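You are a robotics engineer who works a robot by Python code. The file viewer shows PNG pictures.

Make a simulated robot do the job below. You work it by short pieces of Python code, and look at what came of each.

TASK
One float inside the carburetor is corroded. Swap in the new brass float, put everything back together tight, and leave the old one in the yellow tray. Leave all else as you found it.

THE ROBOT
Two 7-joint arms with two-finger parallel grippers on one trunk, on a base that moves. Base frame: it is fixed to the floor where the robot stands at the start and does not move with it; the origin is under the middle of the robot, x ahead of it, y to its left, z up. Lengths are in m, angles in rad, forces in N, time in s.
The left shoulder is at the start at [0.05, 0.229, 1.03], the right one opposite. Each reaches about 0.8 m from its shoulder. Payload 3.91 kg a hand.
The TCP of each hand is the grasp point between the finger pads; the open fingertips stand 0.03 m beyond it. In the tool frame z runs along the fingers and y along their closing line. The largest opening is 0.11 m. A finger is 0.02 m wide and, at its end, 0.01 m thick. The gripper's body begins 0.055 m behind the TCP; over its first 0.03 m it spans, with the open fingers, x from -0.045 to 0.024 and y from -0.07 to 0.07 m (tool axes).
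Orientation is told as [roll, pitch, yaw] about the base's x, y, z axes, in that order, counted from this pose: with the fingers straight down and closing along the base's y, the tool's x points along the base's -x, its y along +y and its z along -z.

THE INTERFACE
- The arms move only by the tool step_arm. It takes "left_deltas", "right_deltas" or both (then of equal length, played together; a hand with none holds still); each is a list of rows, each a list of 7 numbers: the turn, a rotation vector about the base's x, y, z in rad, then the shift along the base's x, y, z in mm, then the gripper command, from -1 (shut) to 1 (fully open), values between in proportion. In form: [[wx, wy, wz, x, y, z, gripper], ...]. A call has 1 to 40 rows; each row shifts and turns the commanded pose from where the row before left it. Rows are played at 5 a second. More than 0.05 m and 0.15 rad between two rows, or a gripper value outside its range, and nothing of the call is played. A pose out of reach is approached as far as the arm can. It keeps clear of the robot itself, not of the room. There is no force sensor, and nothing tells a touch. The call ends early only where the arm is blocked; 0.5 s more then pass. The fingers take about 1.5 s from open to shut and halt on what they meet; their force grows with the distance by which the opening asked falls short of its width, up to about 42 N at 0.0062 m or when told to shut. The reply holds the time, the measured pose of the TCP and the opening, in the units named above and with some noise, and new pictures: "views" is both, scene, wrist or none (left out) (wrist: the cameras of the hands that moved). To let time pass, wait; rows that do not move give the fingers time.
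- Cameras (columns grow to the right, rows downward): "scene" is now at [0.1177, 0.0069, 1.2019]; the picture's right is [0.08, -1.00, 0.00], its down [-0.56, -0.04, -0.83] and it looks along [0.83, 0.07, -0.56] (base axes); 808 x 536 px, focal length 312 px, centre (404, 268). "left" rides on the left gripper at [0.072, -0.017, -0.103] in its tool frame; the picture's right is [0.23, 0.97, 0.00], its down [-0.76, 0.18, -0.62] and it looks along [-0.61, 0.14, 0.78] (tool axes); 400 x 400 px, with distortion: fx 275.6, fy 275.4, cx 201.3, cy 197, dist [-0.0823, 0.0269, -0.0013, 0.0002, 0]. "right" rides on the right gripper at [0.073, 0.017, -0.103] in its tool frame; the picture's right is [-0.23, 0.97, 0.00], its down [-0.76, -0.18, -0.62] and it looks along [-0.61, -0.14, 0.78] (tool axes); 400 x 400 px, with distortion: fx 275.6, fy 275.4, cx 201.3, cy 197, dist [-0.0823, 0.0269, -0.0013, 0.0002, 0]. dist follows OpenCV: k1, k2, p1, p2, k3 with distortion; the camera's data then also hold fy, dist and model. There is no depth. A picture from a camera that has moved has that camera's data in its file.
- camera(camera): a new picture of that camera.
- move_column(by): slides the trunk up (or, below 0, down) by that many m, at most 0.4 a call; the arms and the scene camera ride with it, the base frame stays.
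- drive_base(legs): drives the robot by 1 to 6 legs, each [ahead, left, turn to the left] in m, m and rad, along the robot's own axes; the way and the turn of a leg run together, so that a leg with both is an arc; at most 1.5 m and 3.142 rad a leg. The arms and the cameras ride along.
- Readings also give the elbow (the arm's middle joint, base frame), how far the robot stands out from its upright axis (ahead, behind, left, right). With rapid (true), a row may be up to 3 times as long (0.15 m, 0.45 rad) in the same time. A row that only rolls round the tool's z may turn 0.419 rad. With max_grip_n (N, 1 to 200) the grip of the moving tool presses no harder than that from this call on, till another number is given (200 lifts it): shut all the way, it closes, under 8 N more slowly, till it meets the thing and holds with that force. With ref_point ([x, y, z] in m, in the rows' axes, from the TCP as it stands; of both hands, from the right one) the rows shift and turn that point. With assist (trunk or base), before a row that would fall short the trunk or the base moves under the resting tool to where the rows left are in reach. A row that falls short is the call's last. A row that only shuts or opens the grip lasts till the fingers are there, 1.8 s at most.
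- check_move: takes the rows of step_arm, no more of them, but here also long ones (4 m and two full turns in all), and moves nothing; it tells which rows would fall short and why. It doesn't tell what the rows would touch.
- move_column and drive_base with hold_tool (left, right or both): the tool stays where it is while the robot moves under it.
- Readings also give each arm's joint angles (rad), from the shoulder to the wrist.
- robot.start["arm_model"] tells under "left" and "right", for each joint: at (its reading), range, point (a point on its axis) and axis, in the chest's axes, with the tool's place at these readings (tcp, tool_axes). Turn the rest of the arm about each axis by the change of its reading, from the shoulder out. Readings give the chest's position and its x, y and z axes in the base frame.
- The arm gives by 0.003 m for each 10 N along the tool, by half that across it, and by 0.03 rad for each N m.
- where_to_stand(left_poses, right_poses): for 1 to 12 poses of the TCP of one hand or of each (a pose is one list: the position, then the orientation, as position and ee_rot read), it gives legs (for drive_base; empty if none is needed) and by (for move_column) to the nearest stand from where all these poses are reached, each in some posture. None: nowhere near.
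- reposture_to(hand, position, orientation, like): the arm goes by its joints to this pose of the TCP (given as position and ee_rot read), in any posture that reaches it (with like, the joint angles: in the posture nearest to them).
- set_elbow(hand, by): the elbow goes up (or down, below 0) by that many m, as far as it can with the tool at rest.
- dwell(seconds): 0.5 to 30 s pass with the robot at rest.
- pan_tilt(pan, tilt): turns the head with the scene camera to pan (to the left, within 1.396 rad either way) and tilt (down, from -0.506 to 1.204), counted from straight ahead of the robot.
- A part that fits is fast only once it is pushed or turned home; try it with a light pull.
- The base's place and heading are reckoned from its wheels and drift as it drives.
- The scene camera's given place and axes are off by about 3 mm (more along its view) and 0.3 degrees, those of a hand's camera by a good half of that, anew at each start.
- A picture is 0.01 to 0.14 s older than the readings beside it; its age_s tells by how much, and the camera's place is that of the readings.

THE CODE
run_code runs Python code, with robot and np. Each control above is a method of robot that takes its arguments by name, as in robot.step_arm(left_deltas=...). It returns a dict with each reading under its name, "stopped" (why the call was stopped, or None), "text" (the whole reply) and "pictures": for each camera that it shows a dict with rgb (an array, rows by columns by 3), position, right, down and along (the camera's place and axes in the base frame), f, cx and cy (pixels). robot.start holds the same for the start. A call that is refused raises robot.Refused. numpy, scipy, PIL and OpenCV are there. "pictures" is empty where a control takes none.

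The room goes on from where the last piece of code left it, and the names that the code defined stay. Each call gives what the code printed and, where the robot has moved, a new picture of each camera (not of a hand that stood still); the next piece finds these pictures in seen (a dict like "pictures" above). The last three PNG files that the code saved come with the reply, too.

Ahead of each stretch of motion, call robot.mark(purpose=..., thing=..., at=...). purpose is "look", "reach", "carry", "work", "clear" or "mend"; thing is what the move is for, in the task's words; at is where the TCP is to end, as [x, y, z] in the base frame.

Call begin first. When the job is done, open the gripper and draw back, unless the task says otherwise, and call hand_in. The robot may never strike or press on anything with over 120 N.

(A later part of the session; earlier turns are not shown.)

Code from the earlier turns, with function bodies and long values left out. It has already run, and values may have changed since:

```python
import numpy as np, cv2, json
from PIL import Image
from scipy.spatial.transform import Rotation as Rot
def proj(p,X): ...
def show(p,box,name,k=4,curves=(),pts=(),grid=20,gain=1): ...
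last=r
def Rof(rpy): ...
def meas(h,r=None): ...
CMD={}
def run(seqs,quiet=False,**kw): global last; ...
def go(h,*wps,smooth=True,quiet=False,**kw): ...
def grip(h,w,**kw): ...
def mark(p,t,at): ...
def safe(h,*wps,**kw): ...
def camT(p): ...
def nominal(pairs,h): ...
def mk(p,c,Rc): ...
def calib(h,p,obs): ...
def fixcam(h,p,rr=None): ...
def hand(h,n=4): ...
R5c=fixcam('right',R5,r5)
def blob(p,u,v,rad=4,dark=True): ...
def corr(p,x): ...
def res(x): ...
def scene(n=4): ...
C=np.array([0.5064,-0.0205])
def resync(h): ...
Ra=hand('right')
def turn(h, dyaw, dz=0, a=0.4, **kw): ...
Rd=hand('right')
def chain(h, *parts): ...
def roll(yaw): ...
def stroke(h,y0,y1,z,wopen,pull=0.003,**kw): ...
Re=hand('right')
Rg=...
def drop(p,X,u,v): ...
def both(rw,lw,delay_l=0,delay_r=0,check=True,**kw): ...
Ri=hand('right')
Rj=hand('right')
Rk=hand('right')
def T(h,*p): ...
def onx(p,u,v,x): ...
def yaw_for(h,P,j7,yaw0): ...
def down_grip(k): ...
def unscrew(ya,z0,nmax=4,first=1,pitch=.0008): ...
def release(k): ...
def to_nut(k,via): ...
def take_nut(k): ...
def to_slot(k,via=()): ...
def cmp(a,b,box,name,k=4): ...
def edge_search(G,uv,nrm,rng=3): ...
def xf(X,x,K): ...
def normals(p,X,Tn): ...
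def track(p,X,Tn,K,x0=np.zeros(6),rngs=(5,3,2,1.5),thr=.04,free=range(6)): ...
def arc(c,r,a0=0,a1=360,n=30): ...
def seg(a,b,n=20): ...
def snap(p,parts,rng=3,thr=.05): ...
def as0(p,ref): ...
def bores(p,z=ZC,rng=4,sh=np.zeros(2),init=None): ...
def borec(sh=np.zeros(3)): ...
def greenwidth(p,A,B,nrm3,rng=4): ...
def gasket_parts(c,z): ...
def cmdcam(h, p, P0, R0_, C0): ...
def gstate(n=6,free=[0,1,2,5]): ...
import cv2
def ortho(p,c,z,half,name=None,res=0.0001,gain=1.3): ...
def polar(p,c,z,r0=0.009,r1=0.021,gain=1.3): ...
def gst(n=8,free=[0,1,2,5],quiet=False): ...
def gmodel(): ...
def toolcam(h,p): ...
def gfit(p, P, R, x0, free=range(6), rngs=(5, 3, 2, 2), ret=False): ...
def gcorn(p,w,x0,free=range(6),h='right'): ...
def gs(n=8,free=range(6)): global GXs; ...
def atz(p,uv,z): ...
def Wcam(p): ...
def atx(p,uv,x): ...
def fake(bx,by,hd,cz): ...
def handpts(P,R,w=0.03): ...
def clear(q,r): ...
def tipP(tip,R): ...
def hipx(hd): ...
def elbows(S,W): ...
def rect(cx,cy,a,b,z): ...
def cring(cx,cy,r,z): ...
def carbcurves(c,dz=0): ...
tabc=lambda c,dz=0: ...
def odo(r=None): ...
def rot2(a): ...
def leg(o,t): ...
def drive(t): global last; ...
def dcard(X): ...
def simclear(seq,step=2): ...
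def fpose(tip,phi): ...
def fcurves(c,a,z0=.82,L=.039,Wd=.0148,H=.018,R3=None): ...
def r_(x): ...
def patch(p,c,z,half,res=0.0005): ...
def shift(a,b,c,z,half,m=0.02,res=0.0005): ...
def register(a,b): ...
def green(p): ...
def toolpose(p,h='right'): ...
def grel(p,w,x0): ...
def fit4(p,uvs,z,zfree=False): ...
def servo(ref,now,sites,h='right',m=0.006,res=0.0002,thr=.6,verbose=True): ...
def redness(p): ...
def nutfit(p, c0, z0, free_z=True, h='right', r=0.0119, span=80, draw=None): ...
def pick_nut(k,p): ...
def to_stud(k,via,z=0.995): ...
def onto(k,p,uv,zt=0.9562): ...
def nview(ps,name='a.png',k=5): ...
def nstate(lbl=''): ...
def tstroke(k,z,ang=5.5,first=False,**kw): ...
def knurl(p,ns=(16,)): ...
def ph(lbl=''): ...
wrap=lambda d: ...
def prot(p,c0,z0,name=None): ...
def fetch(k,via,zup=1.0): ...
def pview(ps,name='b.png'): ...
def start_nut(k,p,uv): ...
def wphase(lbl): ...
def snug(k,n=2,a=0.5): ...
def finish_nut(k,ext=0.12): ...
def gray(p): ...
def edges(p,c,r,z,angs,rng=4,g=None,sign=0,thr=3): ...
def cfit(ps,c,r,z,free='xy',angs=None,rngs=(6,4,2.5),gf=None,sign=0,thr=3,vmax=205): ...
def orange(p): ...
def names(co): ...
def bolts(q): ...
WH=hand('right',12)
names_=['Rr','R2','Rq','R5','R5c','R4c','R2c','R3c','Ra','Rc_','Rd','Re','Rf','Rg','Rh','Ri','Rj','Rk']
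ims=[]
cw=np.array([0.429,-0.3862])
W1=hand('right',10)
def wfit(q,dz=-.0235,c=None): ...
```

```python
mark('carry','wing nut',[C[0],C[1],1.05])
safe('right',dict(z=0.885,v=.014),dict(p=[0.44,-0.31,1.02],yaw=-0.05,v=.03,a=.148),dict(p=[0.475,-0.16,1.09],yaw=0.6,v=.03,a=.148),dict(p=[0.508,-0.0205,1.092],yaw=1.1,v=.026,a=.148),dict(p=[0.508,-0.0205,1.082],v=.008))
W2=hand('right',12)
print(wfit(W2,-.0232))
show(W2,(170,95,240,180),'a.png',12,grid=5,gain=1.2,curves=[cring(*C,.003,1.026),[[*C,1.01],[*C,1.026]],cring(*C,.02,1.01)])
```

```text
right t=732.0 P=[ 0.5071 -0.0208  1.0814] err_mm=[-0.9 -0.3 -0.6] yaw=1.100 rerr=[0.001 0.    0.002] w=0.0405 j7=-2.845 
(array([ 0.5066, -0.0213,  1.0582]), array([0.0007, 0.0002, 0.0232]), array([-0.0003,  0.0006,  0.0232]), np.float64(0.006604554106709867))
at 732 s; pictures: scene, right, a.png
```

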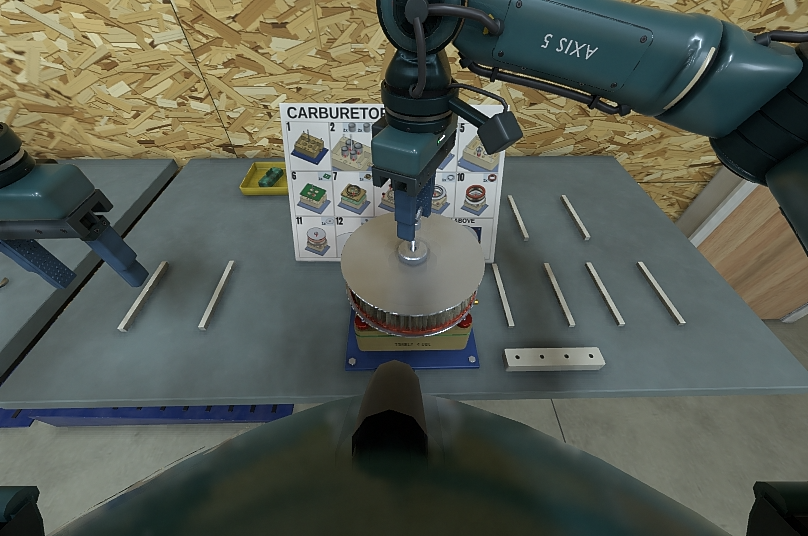

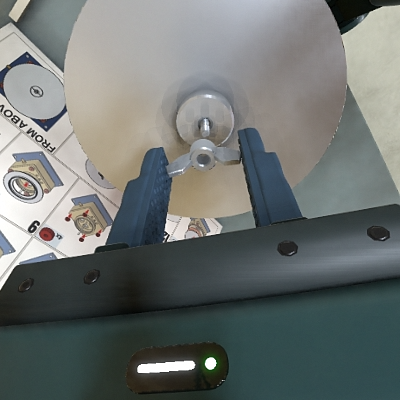

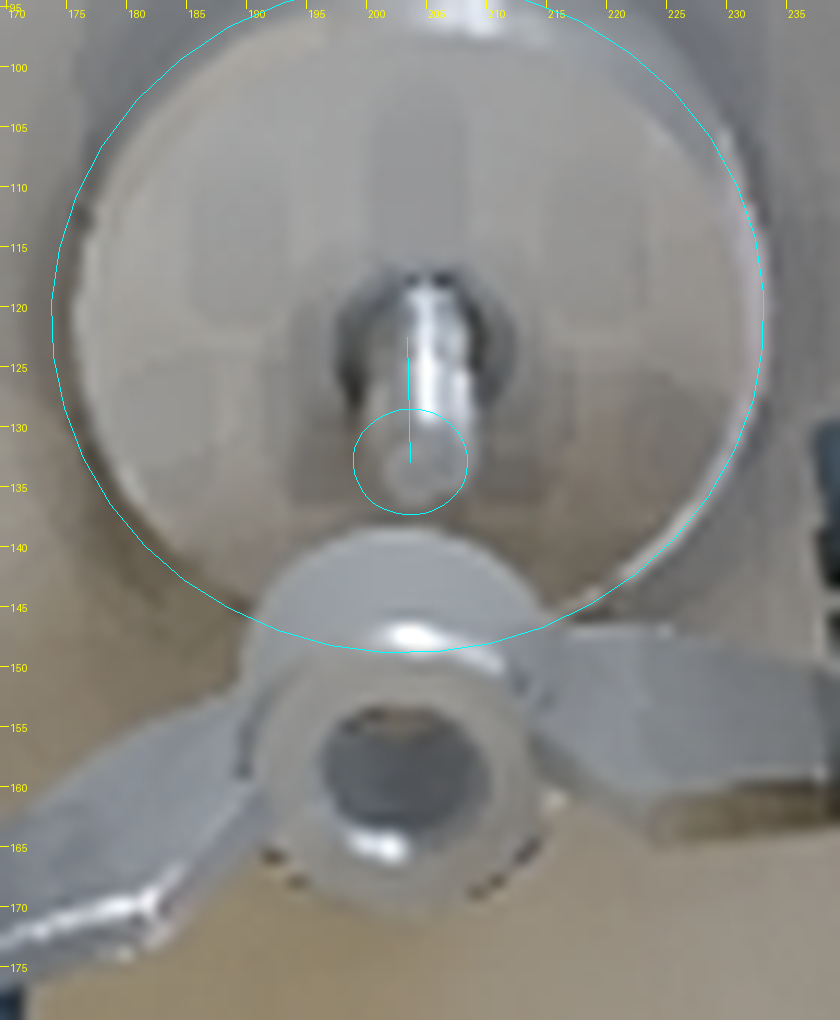

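```python
P,R=toolpose(W2)
for z in(1.025,1.026,1.027): print(z,atz(W2,(204.3,133.6),z).round(4))
a0=np.degrees(np.arctan2(R[1,0],R[0,0]))
print('lid',cfit(W2,C,.1,.998,'xyz',angs=a0+np.r_[np.arange(-100,-30,2),np.arange(30,100,2),np.arange(100,140,2),np.arange(220,260,2)],rngs=(6,3,2)))
print('lid',cfit(W2,C,.1,.998,'xy',angs=a0+np.r_[np.arange(-100,-30,2),np.arange(30,100,2),np.arange(100,140,2),np.arange(220,260,2)],rngs=(6,3,2)))
print('hole',atz(W2,(204.8,123.4),1.010).round(4))
print('hub bottom',cfit(W2,P[:2],.0073,P[2]-.0327,'xy',angs=a0+np.arange(-70,71,4),rngs=(3,2,2)),cfit(W2,P[:2],.0073,P[2]-.0327,'xyr',angs=a0+np.arange(-70,71,4),rngs=(3,2,2)))
print('hub bottom W1',cfit(W1,toolpose(W1)[0][:2],.0073,.82,'xyr',angs=np.degrees(-.8)+180+np.arange(-70,71,4),rngs=(3,2,2)),wfit(W1,-.0232)[0])
print(P,R[:,0])
Image.fromarray(np.hstack([ortho(q,toolpose(q)[0][:2],toolpose(q)[0][2]-.0327,.015,res=.00006) for q in(W1,W2)])).save('a.png')
cmp(W1,W2,(150,115,260,195),'b.png',9)
```

```text
1.025 [ 0.5067 -0.0196  1.025 ]
1.026 [ 0.5064 -0.02    1.026 ]
1.027 [ 0.5061 -0.0203  1.027 ]
lid (array([ 0.5069, -0.0181,  0.9944,  0.1   ]), 70, 83)
lid (array([ 0.5076, -0.0206,  0.998 ,  0.1   ]), 43, 52)
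hole [ 0.5061 -0.0195  1.01  ]
hub bottom (array([ 0.5068, -0.0212,  1.0487,  0.0073]), 36, 36) (array([ 0.5068, -0.0212,  1.0487,  0.0073]), 36, 36)
hub bottom W1 (array([ 0.4291, -0.3862,  0.82  ,  0.0073]), 25, 25) [ 0.4289 -0.3863  0.8295]
[ 0.5071 -0.0208  1.0814] [-0.4523 -0.8919 -0.001 ]
at 732 s; pictures: a.png, b.png
```

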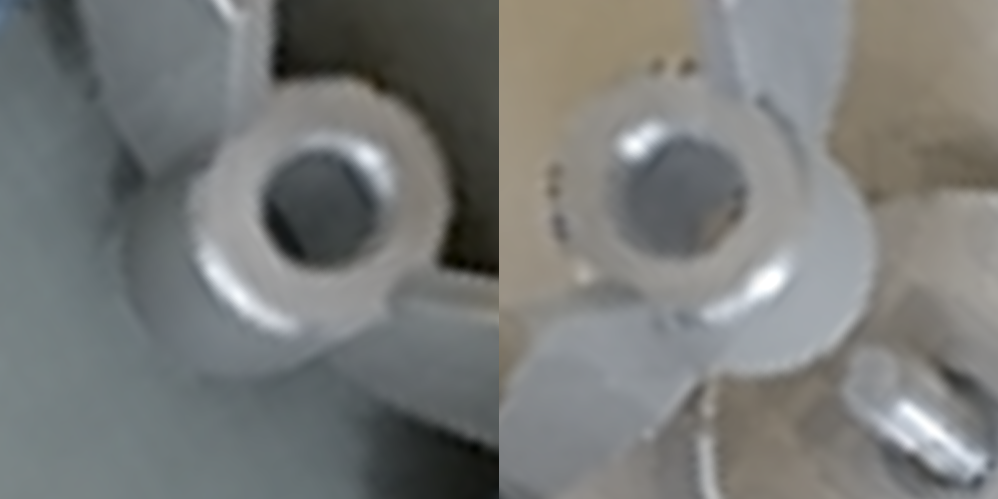

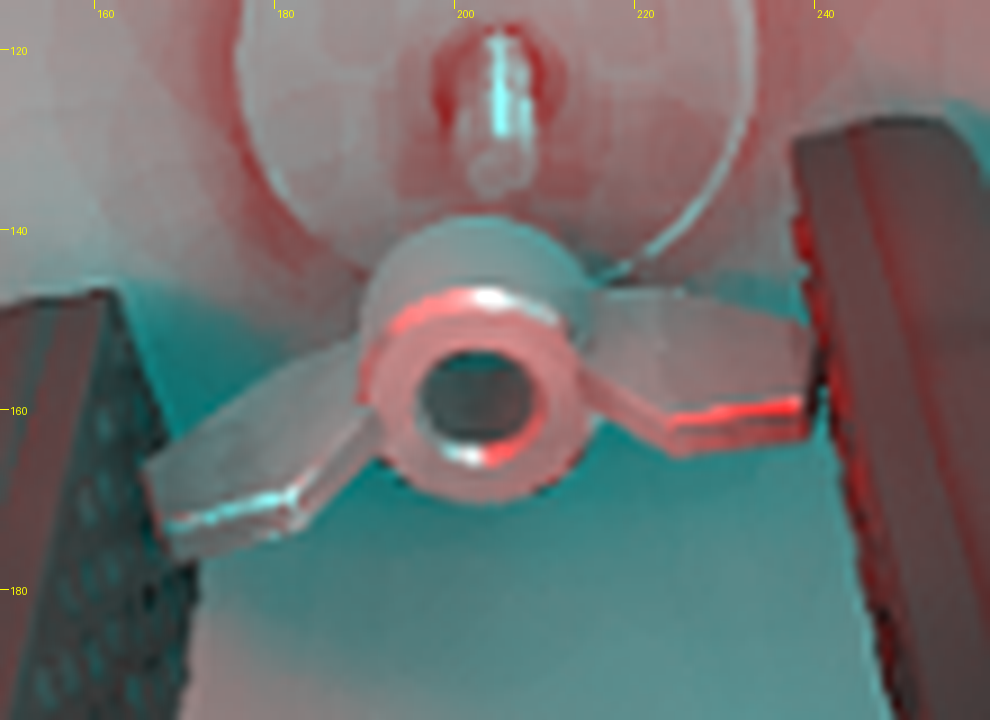

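```python
go('right',dict(d=[-.0004,.0013,-.012],v=.010),dict(z=1.062,v=.005),dict(z=1.0535,v=.0025))
W3=hand('right',12)
cmp(W2,W3,(150,100,260,195),'b.png',9)
show(W3,(170,110,240,180),'a.png',12,grid=5,gain=1.2,curves=[cring(.5064,-.0198,.003,1.026),cring(.5064,-.0198,.02,1.01)])
```

```text
right t=734.1 P=[ 0.5058 -0.0193  1.0536] err_mm=[-1.8 -0.1  0.1] yaw=1.100 rerr=[-0.     0.001  0.002] w=0.0405 j7=-2.836
at 734 s; pictures: scene, right, b.png, a.png
```

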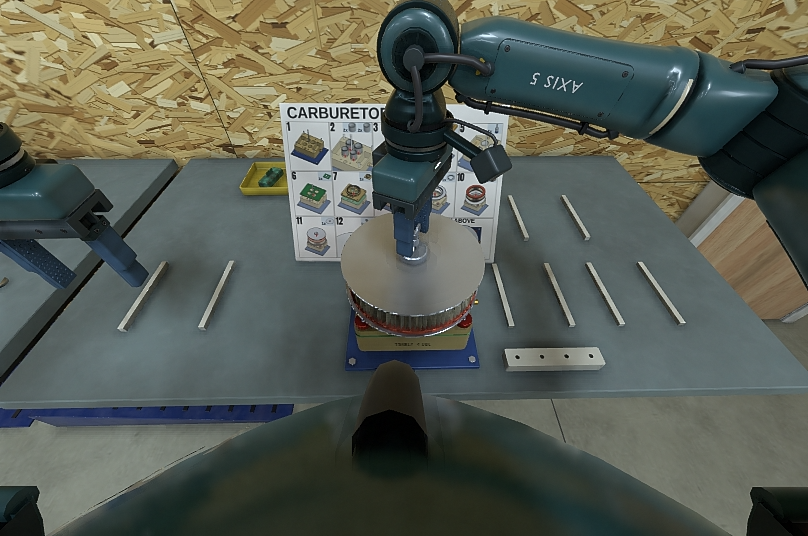

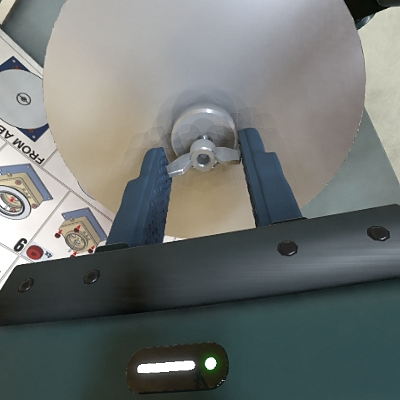

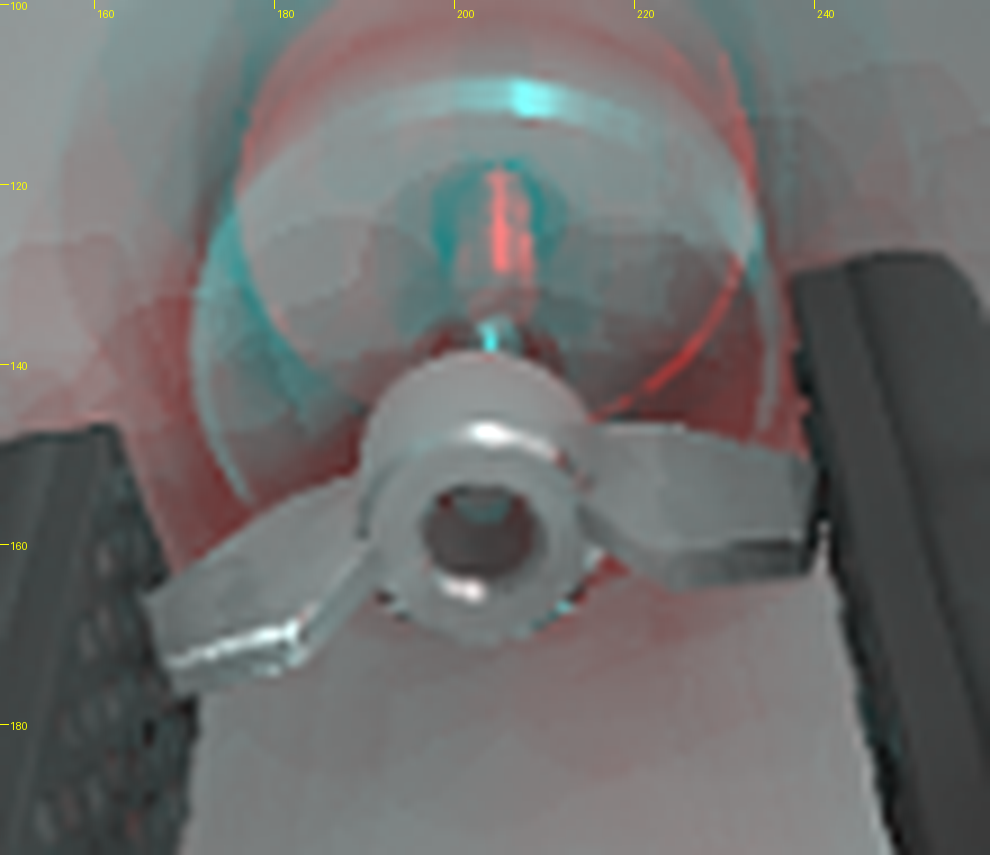

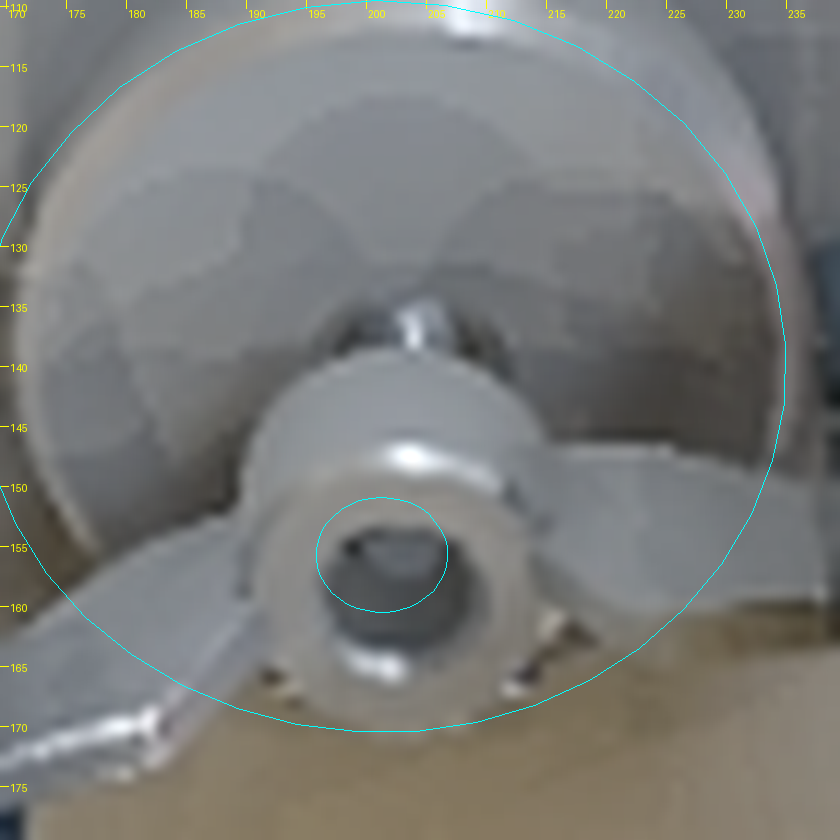

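```python
def lidfit(q,free='xyz'):
    P,R=toolpose(q); a0=np.degrees(np.arctan2(R[1,0],R[0,0]))
    b=cfit(q,C,.1,.996,free,angs=a0+np.r_[np.arange(-112,-45,1.5),np.arange(45,112,1.5)],rngs=(8,4,2.5),vmax=200)
    return b
for q in(W2,W3): print(lidfit(q))
go('right',dict(z=1.0448,v=.003))
W4=hand('right',12); print(lidfit(W4))
Image.fromarray(np.hstack([cv2.resize(q['rgb'][105:190,160:245],None,fx=6,fy=6,interpolation=cv2.INTER_CUBIC) for q in(W4,Re,Rg)]).astype(np.uint8)).save('a.png')
```

```text
(array([ 0.507 , -0.0179,  0.9947,  0.1   ]), 64, 79)
(array([ 0.5057, -0.0179,  0.9948,  0.1   ]), 58, 74)
right t=735.3 P=[ 0.5061 -0.0206  1.0474] err_mm=[-1.5 -1.4  2.6] yaw=1.100 rerr=[0.001 0.    0.002] w=0.0405 j7=-2.834 
(array([ 0.5067, -0.019 ,  0.9949,  0.1   ]), 63, 77)
at 735 s; pictures: scene, right, a.png
```

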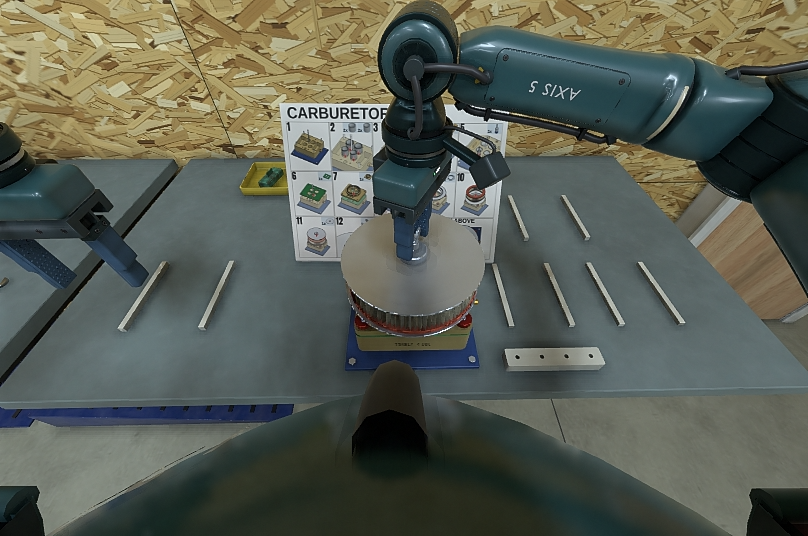

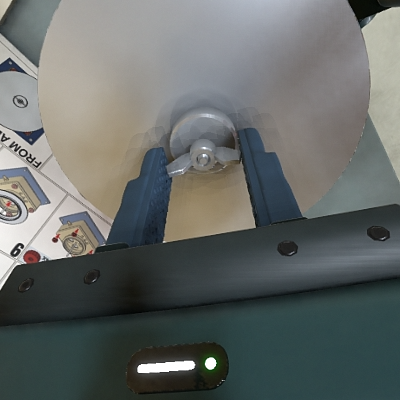

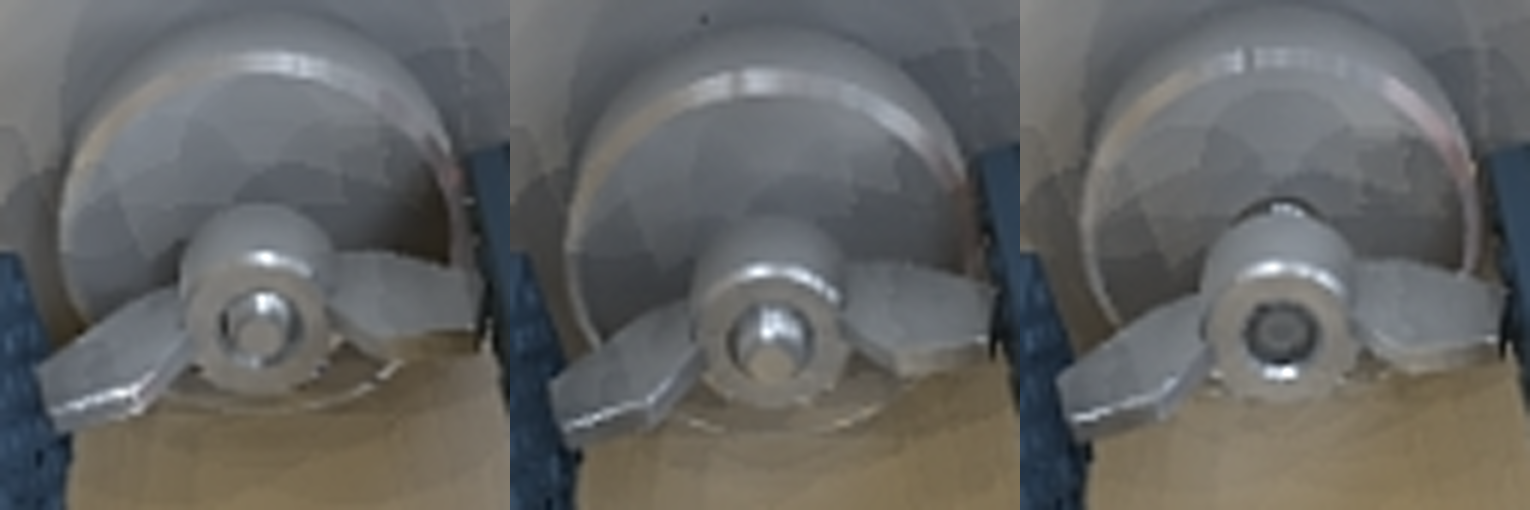

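```python
mark('work','wing nut',[C[0],C[1],1.044])
run({'right':chain('right',roll(-4.5))})
W5=hand('right',10); print(lidfit(W5))
def wv(ps,name='a.png'): Image.fromarray(np.hstack([cv2.resize(q['rgb'][110:195,160:245],None,fx=5.5,fy=5.5,interpolation=cv2.INTER_CUBIC) for q in ps]).astype(np.uint8)).save(name)
wv([W4,W5,Re])
```

```text
right t=738.9 P=[ 0.5069 -0.0196  1.0467] err_mm=[-0.7 -0.4  1.9] yaw=-4.500 rerr=[-0.002  0.003  0.006] w=0.0405 j7=2.7 
(array([ 0.5067, -0.0179,  0.9948,  0.1   ]), 70, 75)
at 739 s; pictures: scene, right, a.png
```

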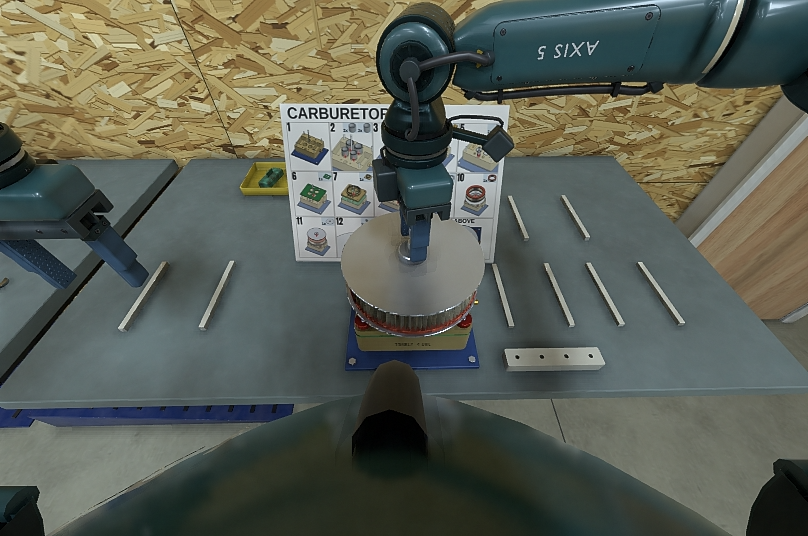

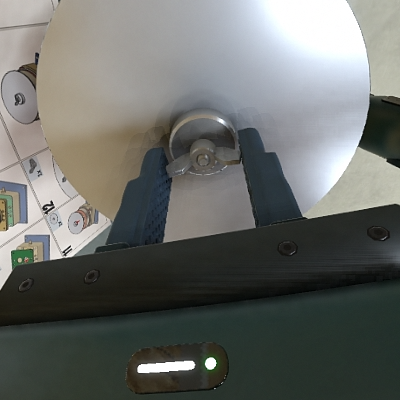

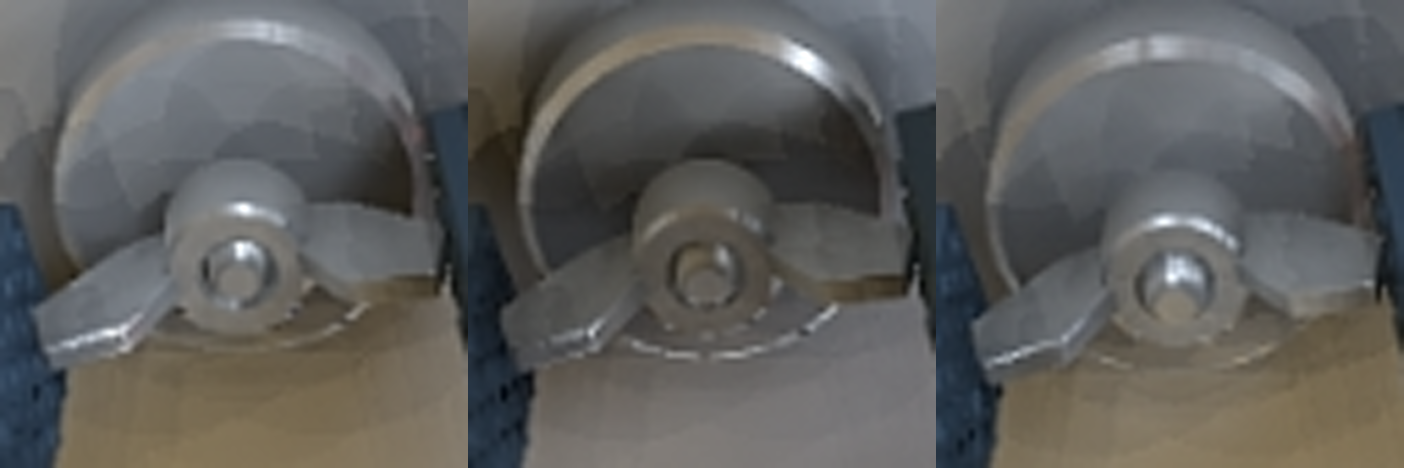

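```python
WS=[]
for i in range(3):
    run({'right':chain('right',('g',0.052),roll(-4.5+1.5*np.pi),('g',0.),roll(-4.5))})
    WS.append(hand('right',8))
    w=last['right_width']; assert (abs(w-.0405)<.002 if i%2 else w<.017), w
wv(WS)
```

```text
right t=746.4 P=[ 0.5059 -0.0199  1.0429] err_mm=[-1.7 -0.7 -1.9] yaw=-4.500 rerr=[ 0.004 -0.002  0.001] w=0.0129 j7=2.71 
right t=754.0 P=[ 0.506  -0.0202  1.0431] err_mm=[-1.6 -1.  -1.7] yaw=-4.500 rerr=[ 0.004 -0.004  0.001] w=0.0405 j7=2.716 
right t=761.8 P=[ 0.5061 -0.0203  1.0432] err_mm=[-1.5 -1.1 -1.6] yaw=-4.500 rerr=[-0.     0.001 -0.003] w=0.013 j7=2.716
at 762 s; pictures: scene, right, a.png
```

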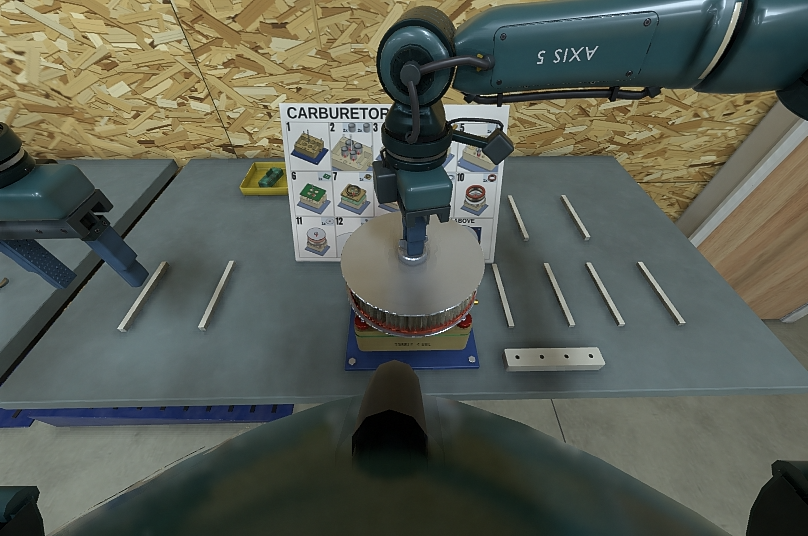

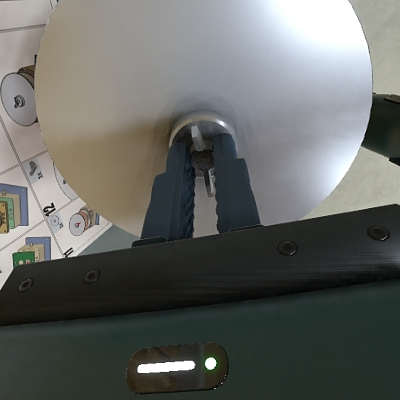

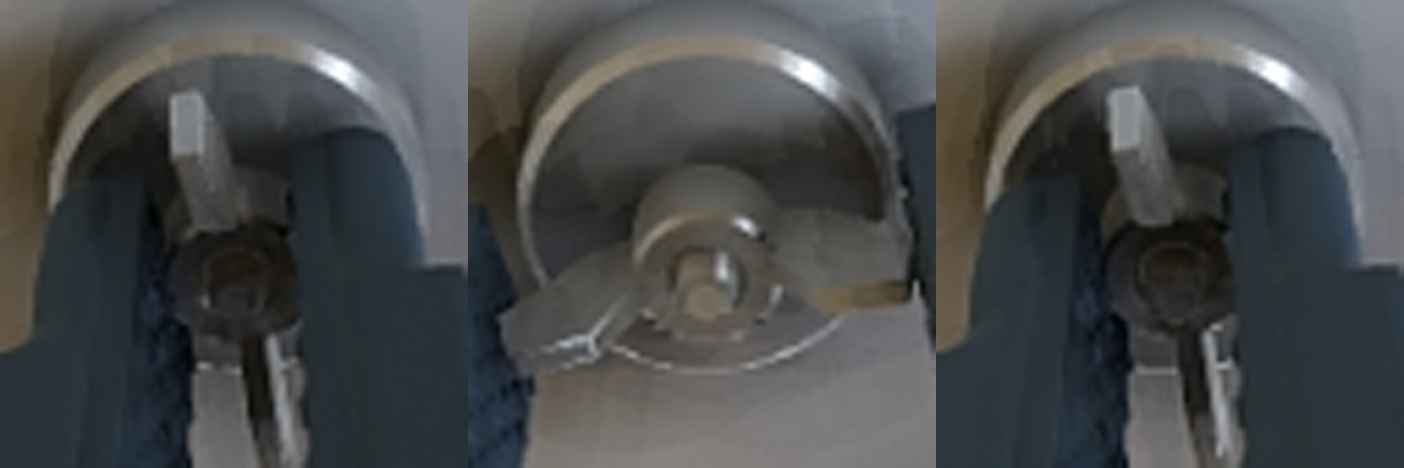

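```python
def wprot(p,zt,c=None):
    c=C if c is None else c
    x=np.r_[c,zt]; e1=np.r_[x[:2]-p['position'][:2],0]; d=np.linalg.norm(e1); e1/=d; e2=np.cross([0,0,1],e1)
    a=np.arange(-.010,.010,.00005); A,B=np.meshgrid(-a,-a,indexing='ij')
    uv=proj(p,x+A.reshape(-1,1)*e1+B.reshape(-1,1)*e2).astype(np.float32).reshape(len(a),len(a),2)
    im=cv2.remap(p['rgb'].astype(np.float32),uv[...,0],uv[...,1],cv2.INTER_CUBIC); lo,hi=np.percentile(im[60:340,60:340],[1,96]); im=np.clip((im-lo)/(hi-lo)*255,0,255).astype(np.uint8)
    for r in range(0,400,20): im[r,:14 if r%100 else 30]=(0,255,255); im[r,-14 if r%100 else -30:]=(0,255,255)
    print(round(d/(p['position'][2]-zt),3),end=' '); return im
Image.fromarray(np.vstack([np.hstack([wprot(W4,1.024),wprot(W5,1.0233),wprot(WS[1],1.0217),wprot(WS[2],1.021)]),np.hstack([wprot(Ra,1.0195),wprot(R5c,1.0195),wprot(Rd,1.0204),wprot(Re,1.0226)])])).save('a.png')
```

```text
0.6 0.589 0.609 0.601 0.614 0.461 0.605 0.613
at 762 s; pictures: a.png
```

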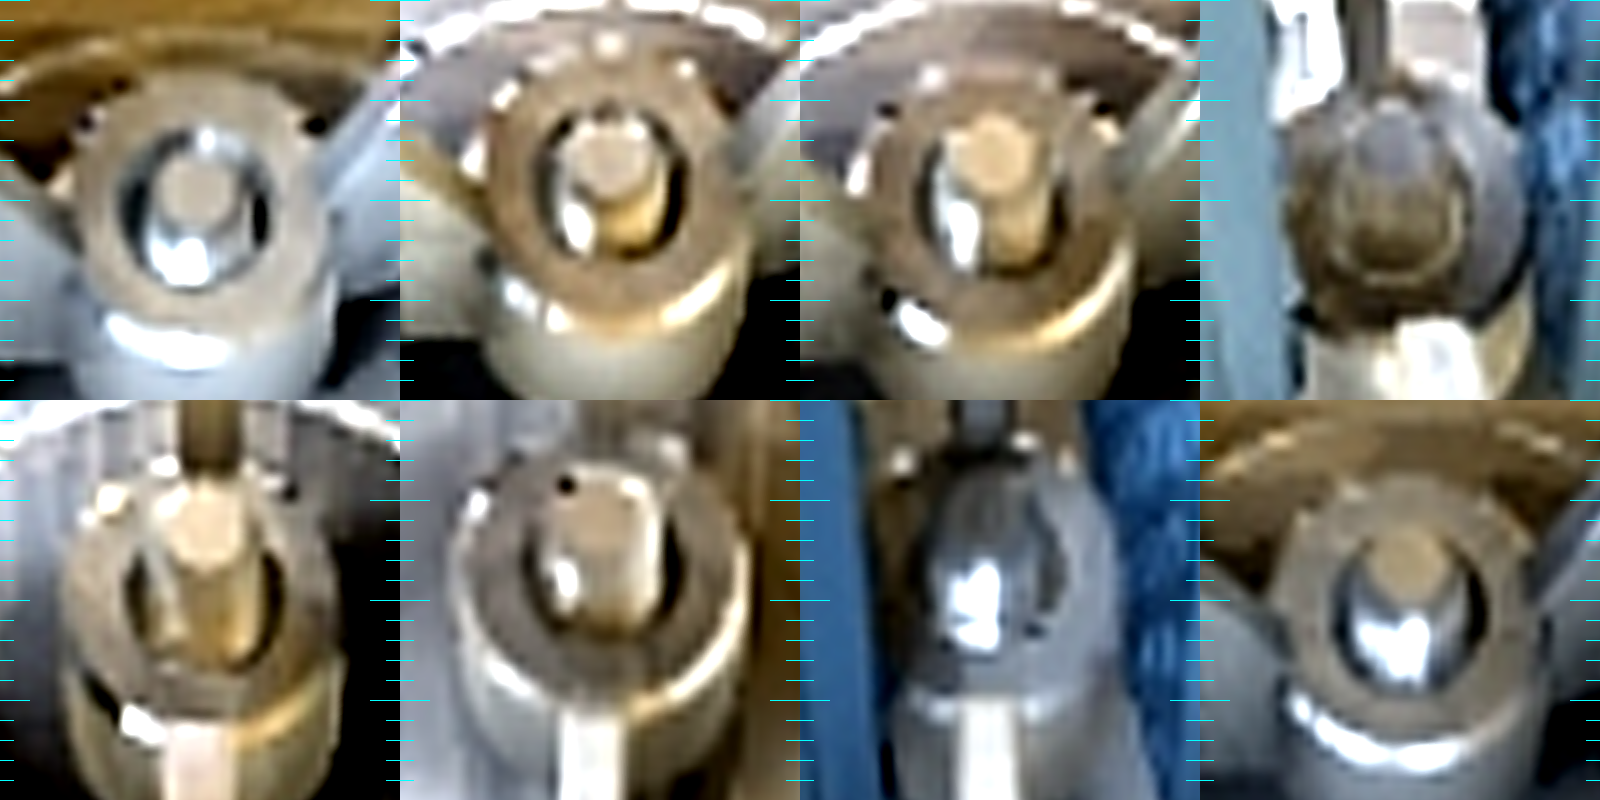

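```python
run({'right':chain('right',('g',0.052),[dict(z=1.0455,n=1,raw=1)],roll(-4.5+1.5*np.pi),('g',0.),roll(-3.0))})
W6=hand('right',10); wv([WS[1],W6])
Image.fromarray(np.hstack([wprot(WS[1],1.0217),wprot(W6,1.0205),wprot(Ra,1.0195)])).save('b.png')
```

```text
right t=768.9 P=[ 0.5057 -0.0203  1.045 ] err_mm=[-1.9 -1.1 -0.5] yaw=-3.000 rerr=[ 0.005 -0.001 -0.001] w=0.0402 j7=1.239 
0.609 0.585 0.614
at 769 s; pictures: scene, right, a.png, b.png
```

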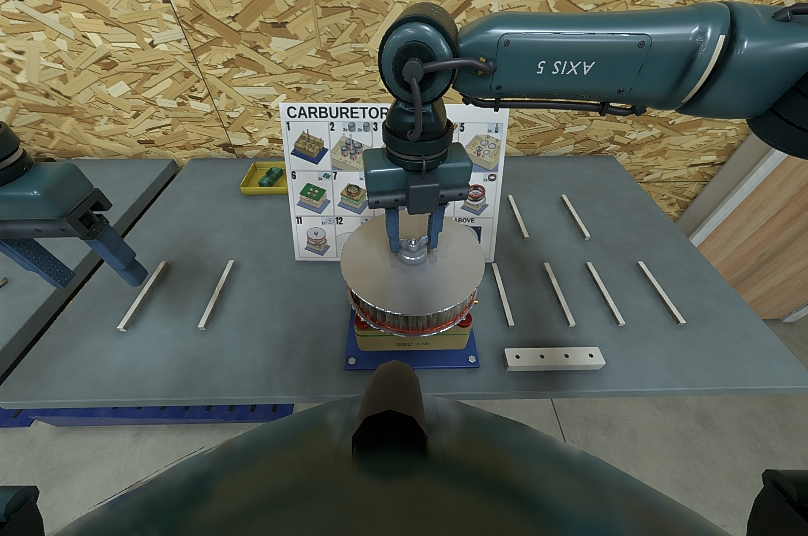

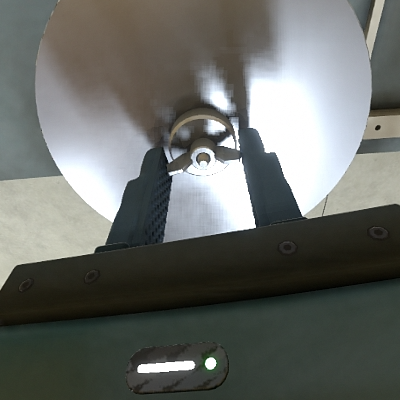

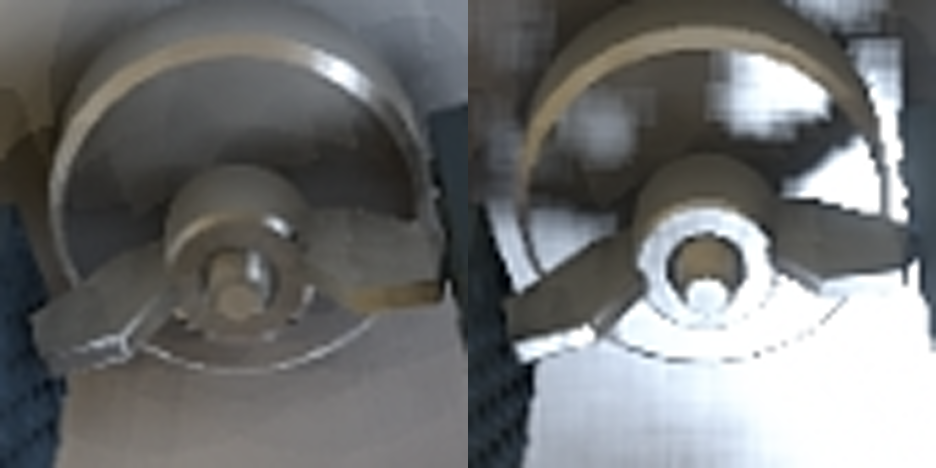

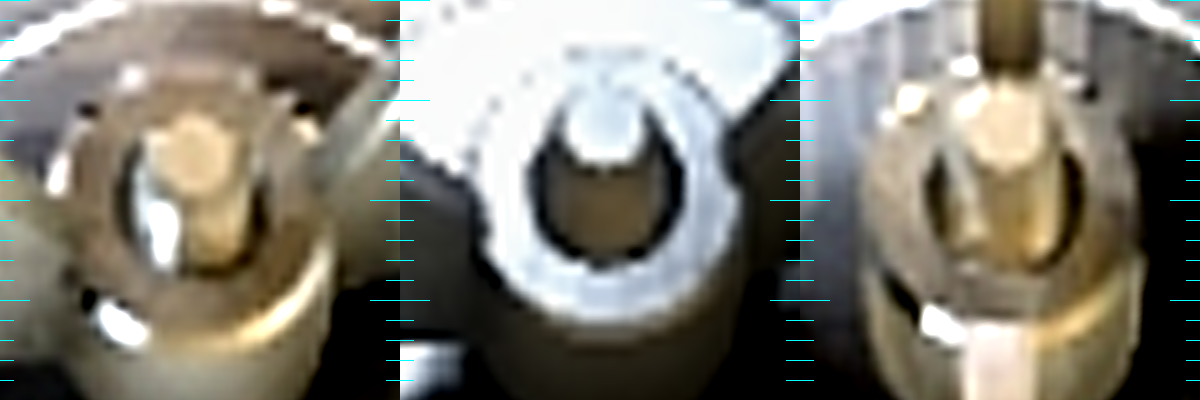

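```python
def yerr(h='right'):
    P,R=meas(h); return Rot.from_matrix(R@Rof(CMD[h][3:6]).T).as_rotvec()[2]
WT=[]
while CMD['right'][5]>-4.49:
    go('right',dict(yaw=max(CMD['right'][5]-.375,-4.5),a=.2),quiet=True)
    e=yerr(); WT.append(hand('right',6)); print(round(CMD['right'][5],3),'yaw err',round(e,4),'w',last['right_width'],meas('right')[0].round(4))
    if e>.011 or last['right_width']<.0395: break
wv(WT[-3:])
```

```text
-3.375 yaw err -0.0035 w 0.0402 [ 0.5057 -0.0202  1.0449]
-3.75 yaw err -0.0025 w 0.0402 [ 0.5057 -0.02    1.0449]
-4.125 yaw err -0.0057 w 0.0402 [ 0.5059 -0.0199  1.0448]
-4.5 yaw err -0.0047 w 0.0402 [ 0.5066 -0.0203  1.0464]
at 773 s; pictures: scene, right, a.png
```

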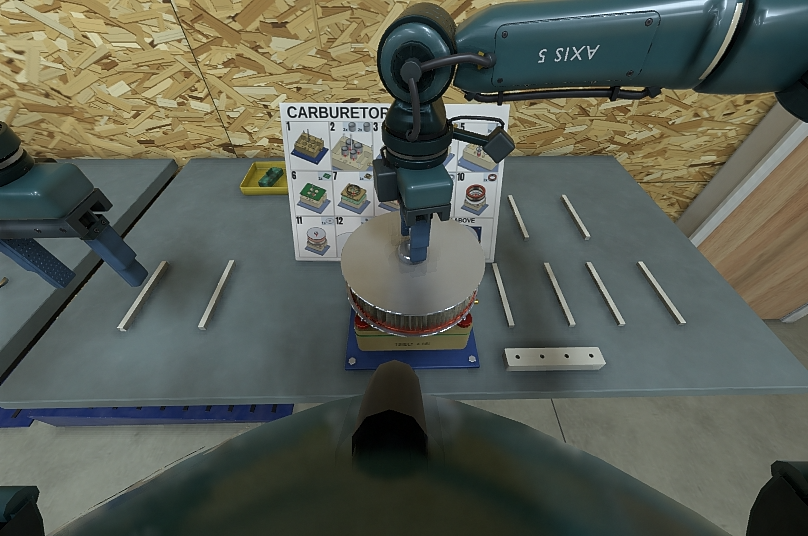

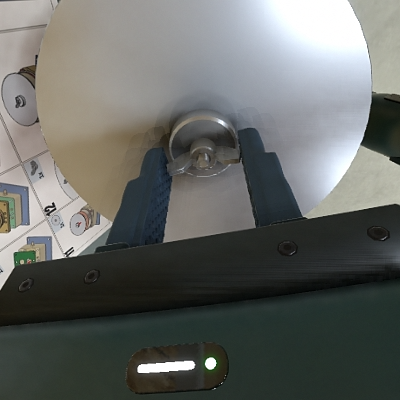

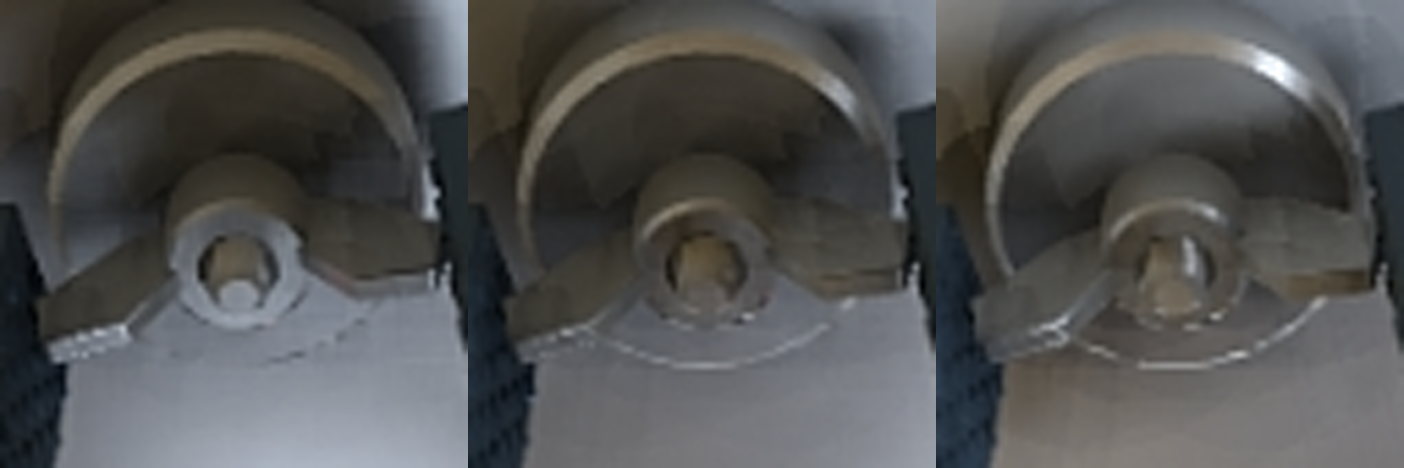

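```python
run({'right':chain('right',('g',0.052),roll(-4.5+np.pi+.02),('g',0.))})
WT=[hand('right',6)]; e0=yerr()
while CMD['right'][5]>-4.49:
    go('right',dict(yaw=max(CMD['right'][5]-.25,-4.5),a=.15),quiet=True)
    e=yerr(); WT.append(hand('right',6)); print(round(CMD['right'][5],3),'yaw err',round(e,4),'w',last['right_width'],meas('right')[0].round(4))
    if e>.008 or last['right_width']<.0398 or len(WT)>5: break
wv(WT[:1]+WT[-2:])
```

```text
right t=777.2 P=[ 0.5053 -0.0191  1.0472] err_mm=[-2.3  0.1  1.7] yaw=-1.338 rerr=[ 0.004  0.001 -0.001] w=0.0402 j7=-0.405 
-1.588 yaw err 0.0009 w 0.0402 [ 0.5055 -0.0191  1.0472]
-1.838 yaw err 0.0029 w 0.0402 [ 0.5056 -0.019   1.0471]
-2.088 yaw err 0.0019 w 0.0402 [ 0.5057 -0.0191  1.0471]
-2.338 yaw err -0.0001 w 0.0402 [ 0.5058 -0.0192  1.0471]
-2.588 yaw err -0.0001 w 0.0402 [ 0.5066 -0.0203  1.0449]
at 783 s; pictures: scene, right, a.png
```

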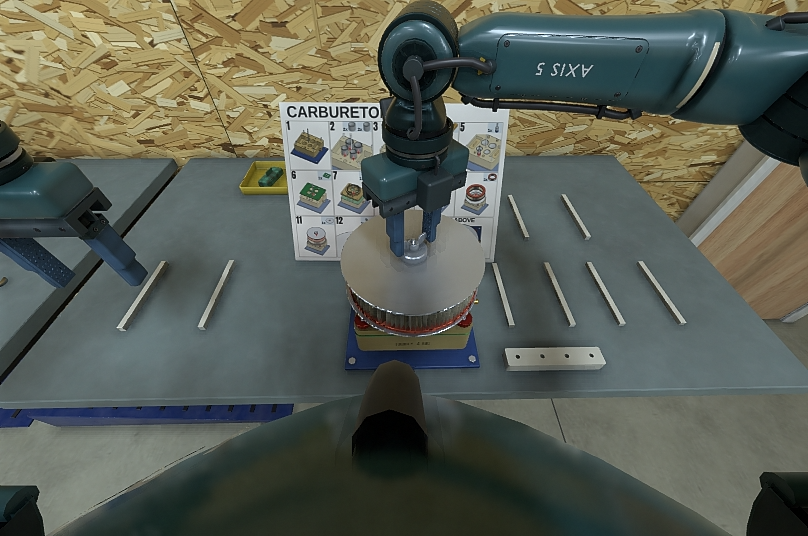

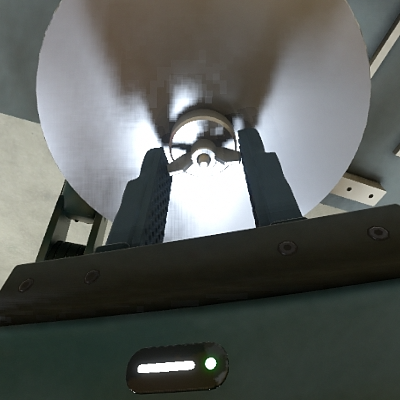

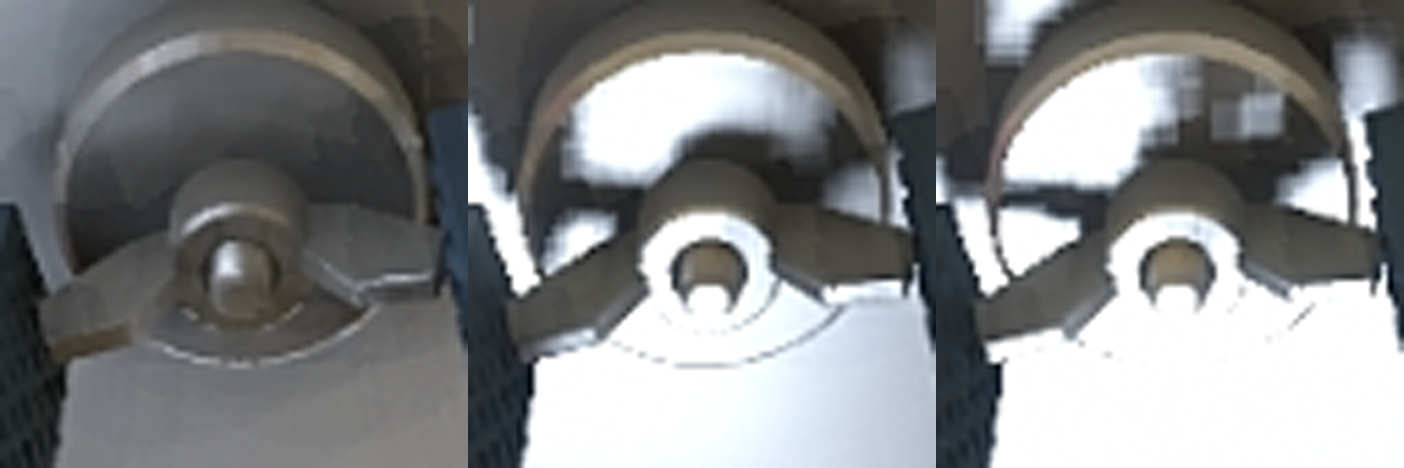

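```python
WT=WT[-1:]
while CMD['right'][5]>-4.49:
    go('right',dict(yaw=max(CMD['right'][5]-.3,-4.5),a=.15),quiet=True)
    e=yerr(); WT.append(hand('right',6)); print(round(CMD['right'][5],3),'yaw err',round(e,4),'w',last['right_width'],meas('right')[0].round(4))
    if e>.008 or abs(last['right_width']-.0402)>.0003 or len(WT)>4: break
wv(WT[:1]+WT[-2:])
```

```text
-2.888 yaw err 0.0079 w 0.0402 [ 0.5067 -0.0205  1.0449]
-3.188 yaw err 0.0059 w 0.0402 [ 0.5067 -0.0207  1.0448]
-3.488 yaw err 0.0099 w 0.0402 [ 0.5067 -0.0207  1.0448]
at 786 s; pictures: scene, right, a.png
```

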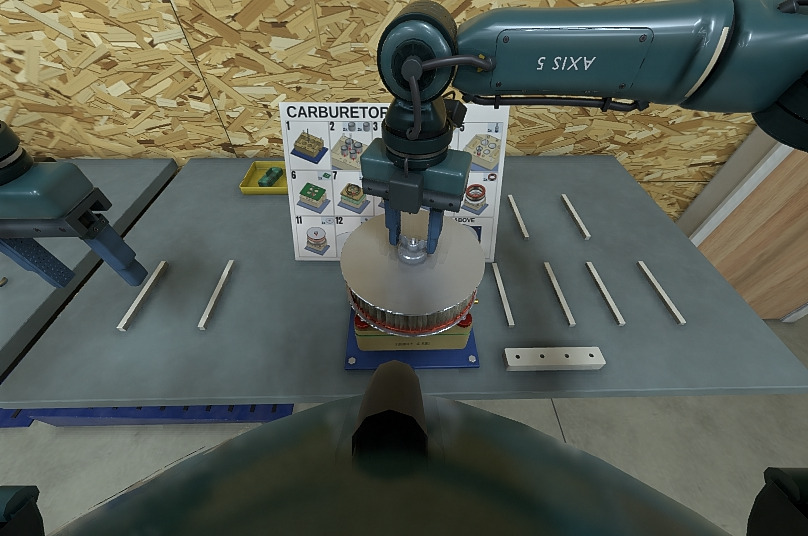

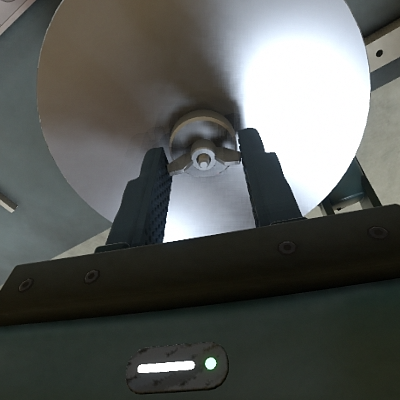

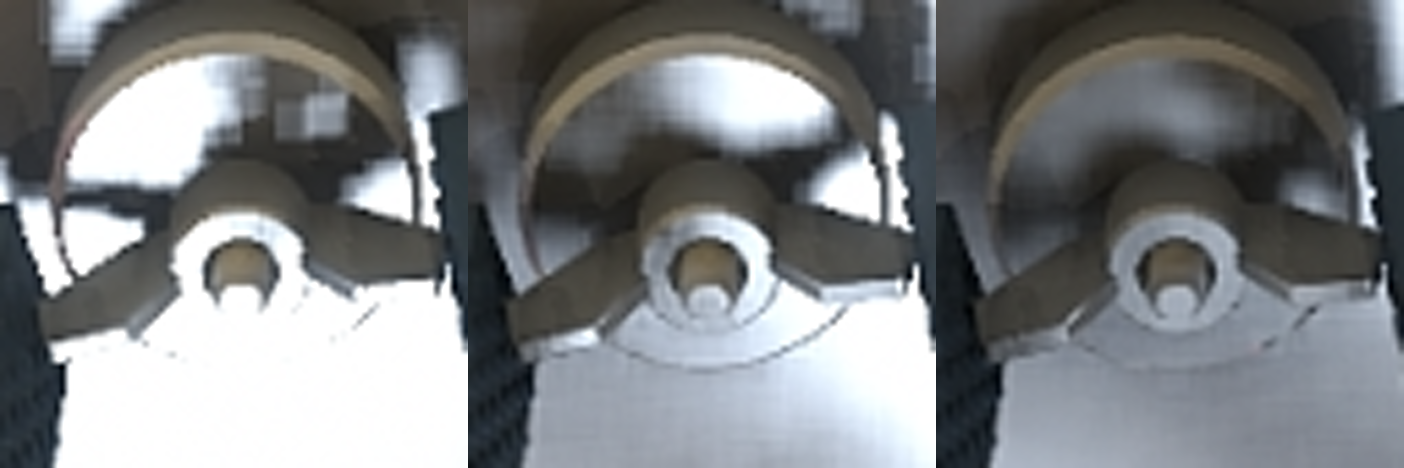

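```python
WT=WT[-1:]
while CMD['right'][5]>-4.49:
    go('right',dict(yaw=max(CMD['right'][5]-.2,-4.5),a=.15),quiet=True)
    e=yerr(); WT.append(hand('right',6)); print(round(CMD['right'][5],3),'yaw err',round(e,4),'w',last['right_width'],meas('right')[0].round(4))
    if e>.016 or abs(last['right_width']-.0402)>.0002 or len(WT)>2: break
wv(WT)
Image.fromarray(np.hstack([wprot(W6,1.0205),wprot(WT[0],1.0198),wprot(WT[-1],1.0198),wprot(Ra,1.0195)])).save('b.png')
```

```text
-3.688 yaw err 0.0069 w 0.0402 [ 0.5066 -0.0208  1.0448]
-3.888 yaw err 0.0107 w 0.0402 [ 0.5065 -0.0209  1.0448]
0.585 0.589 0.589 0.614
at 788 s; pictures: scene, right, a.png, b.png
```

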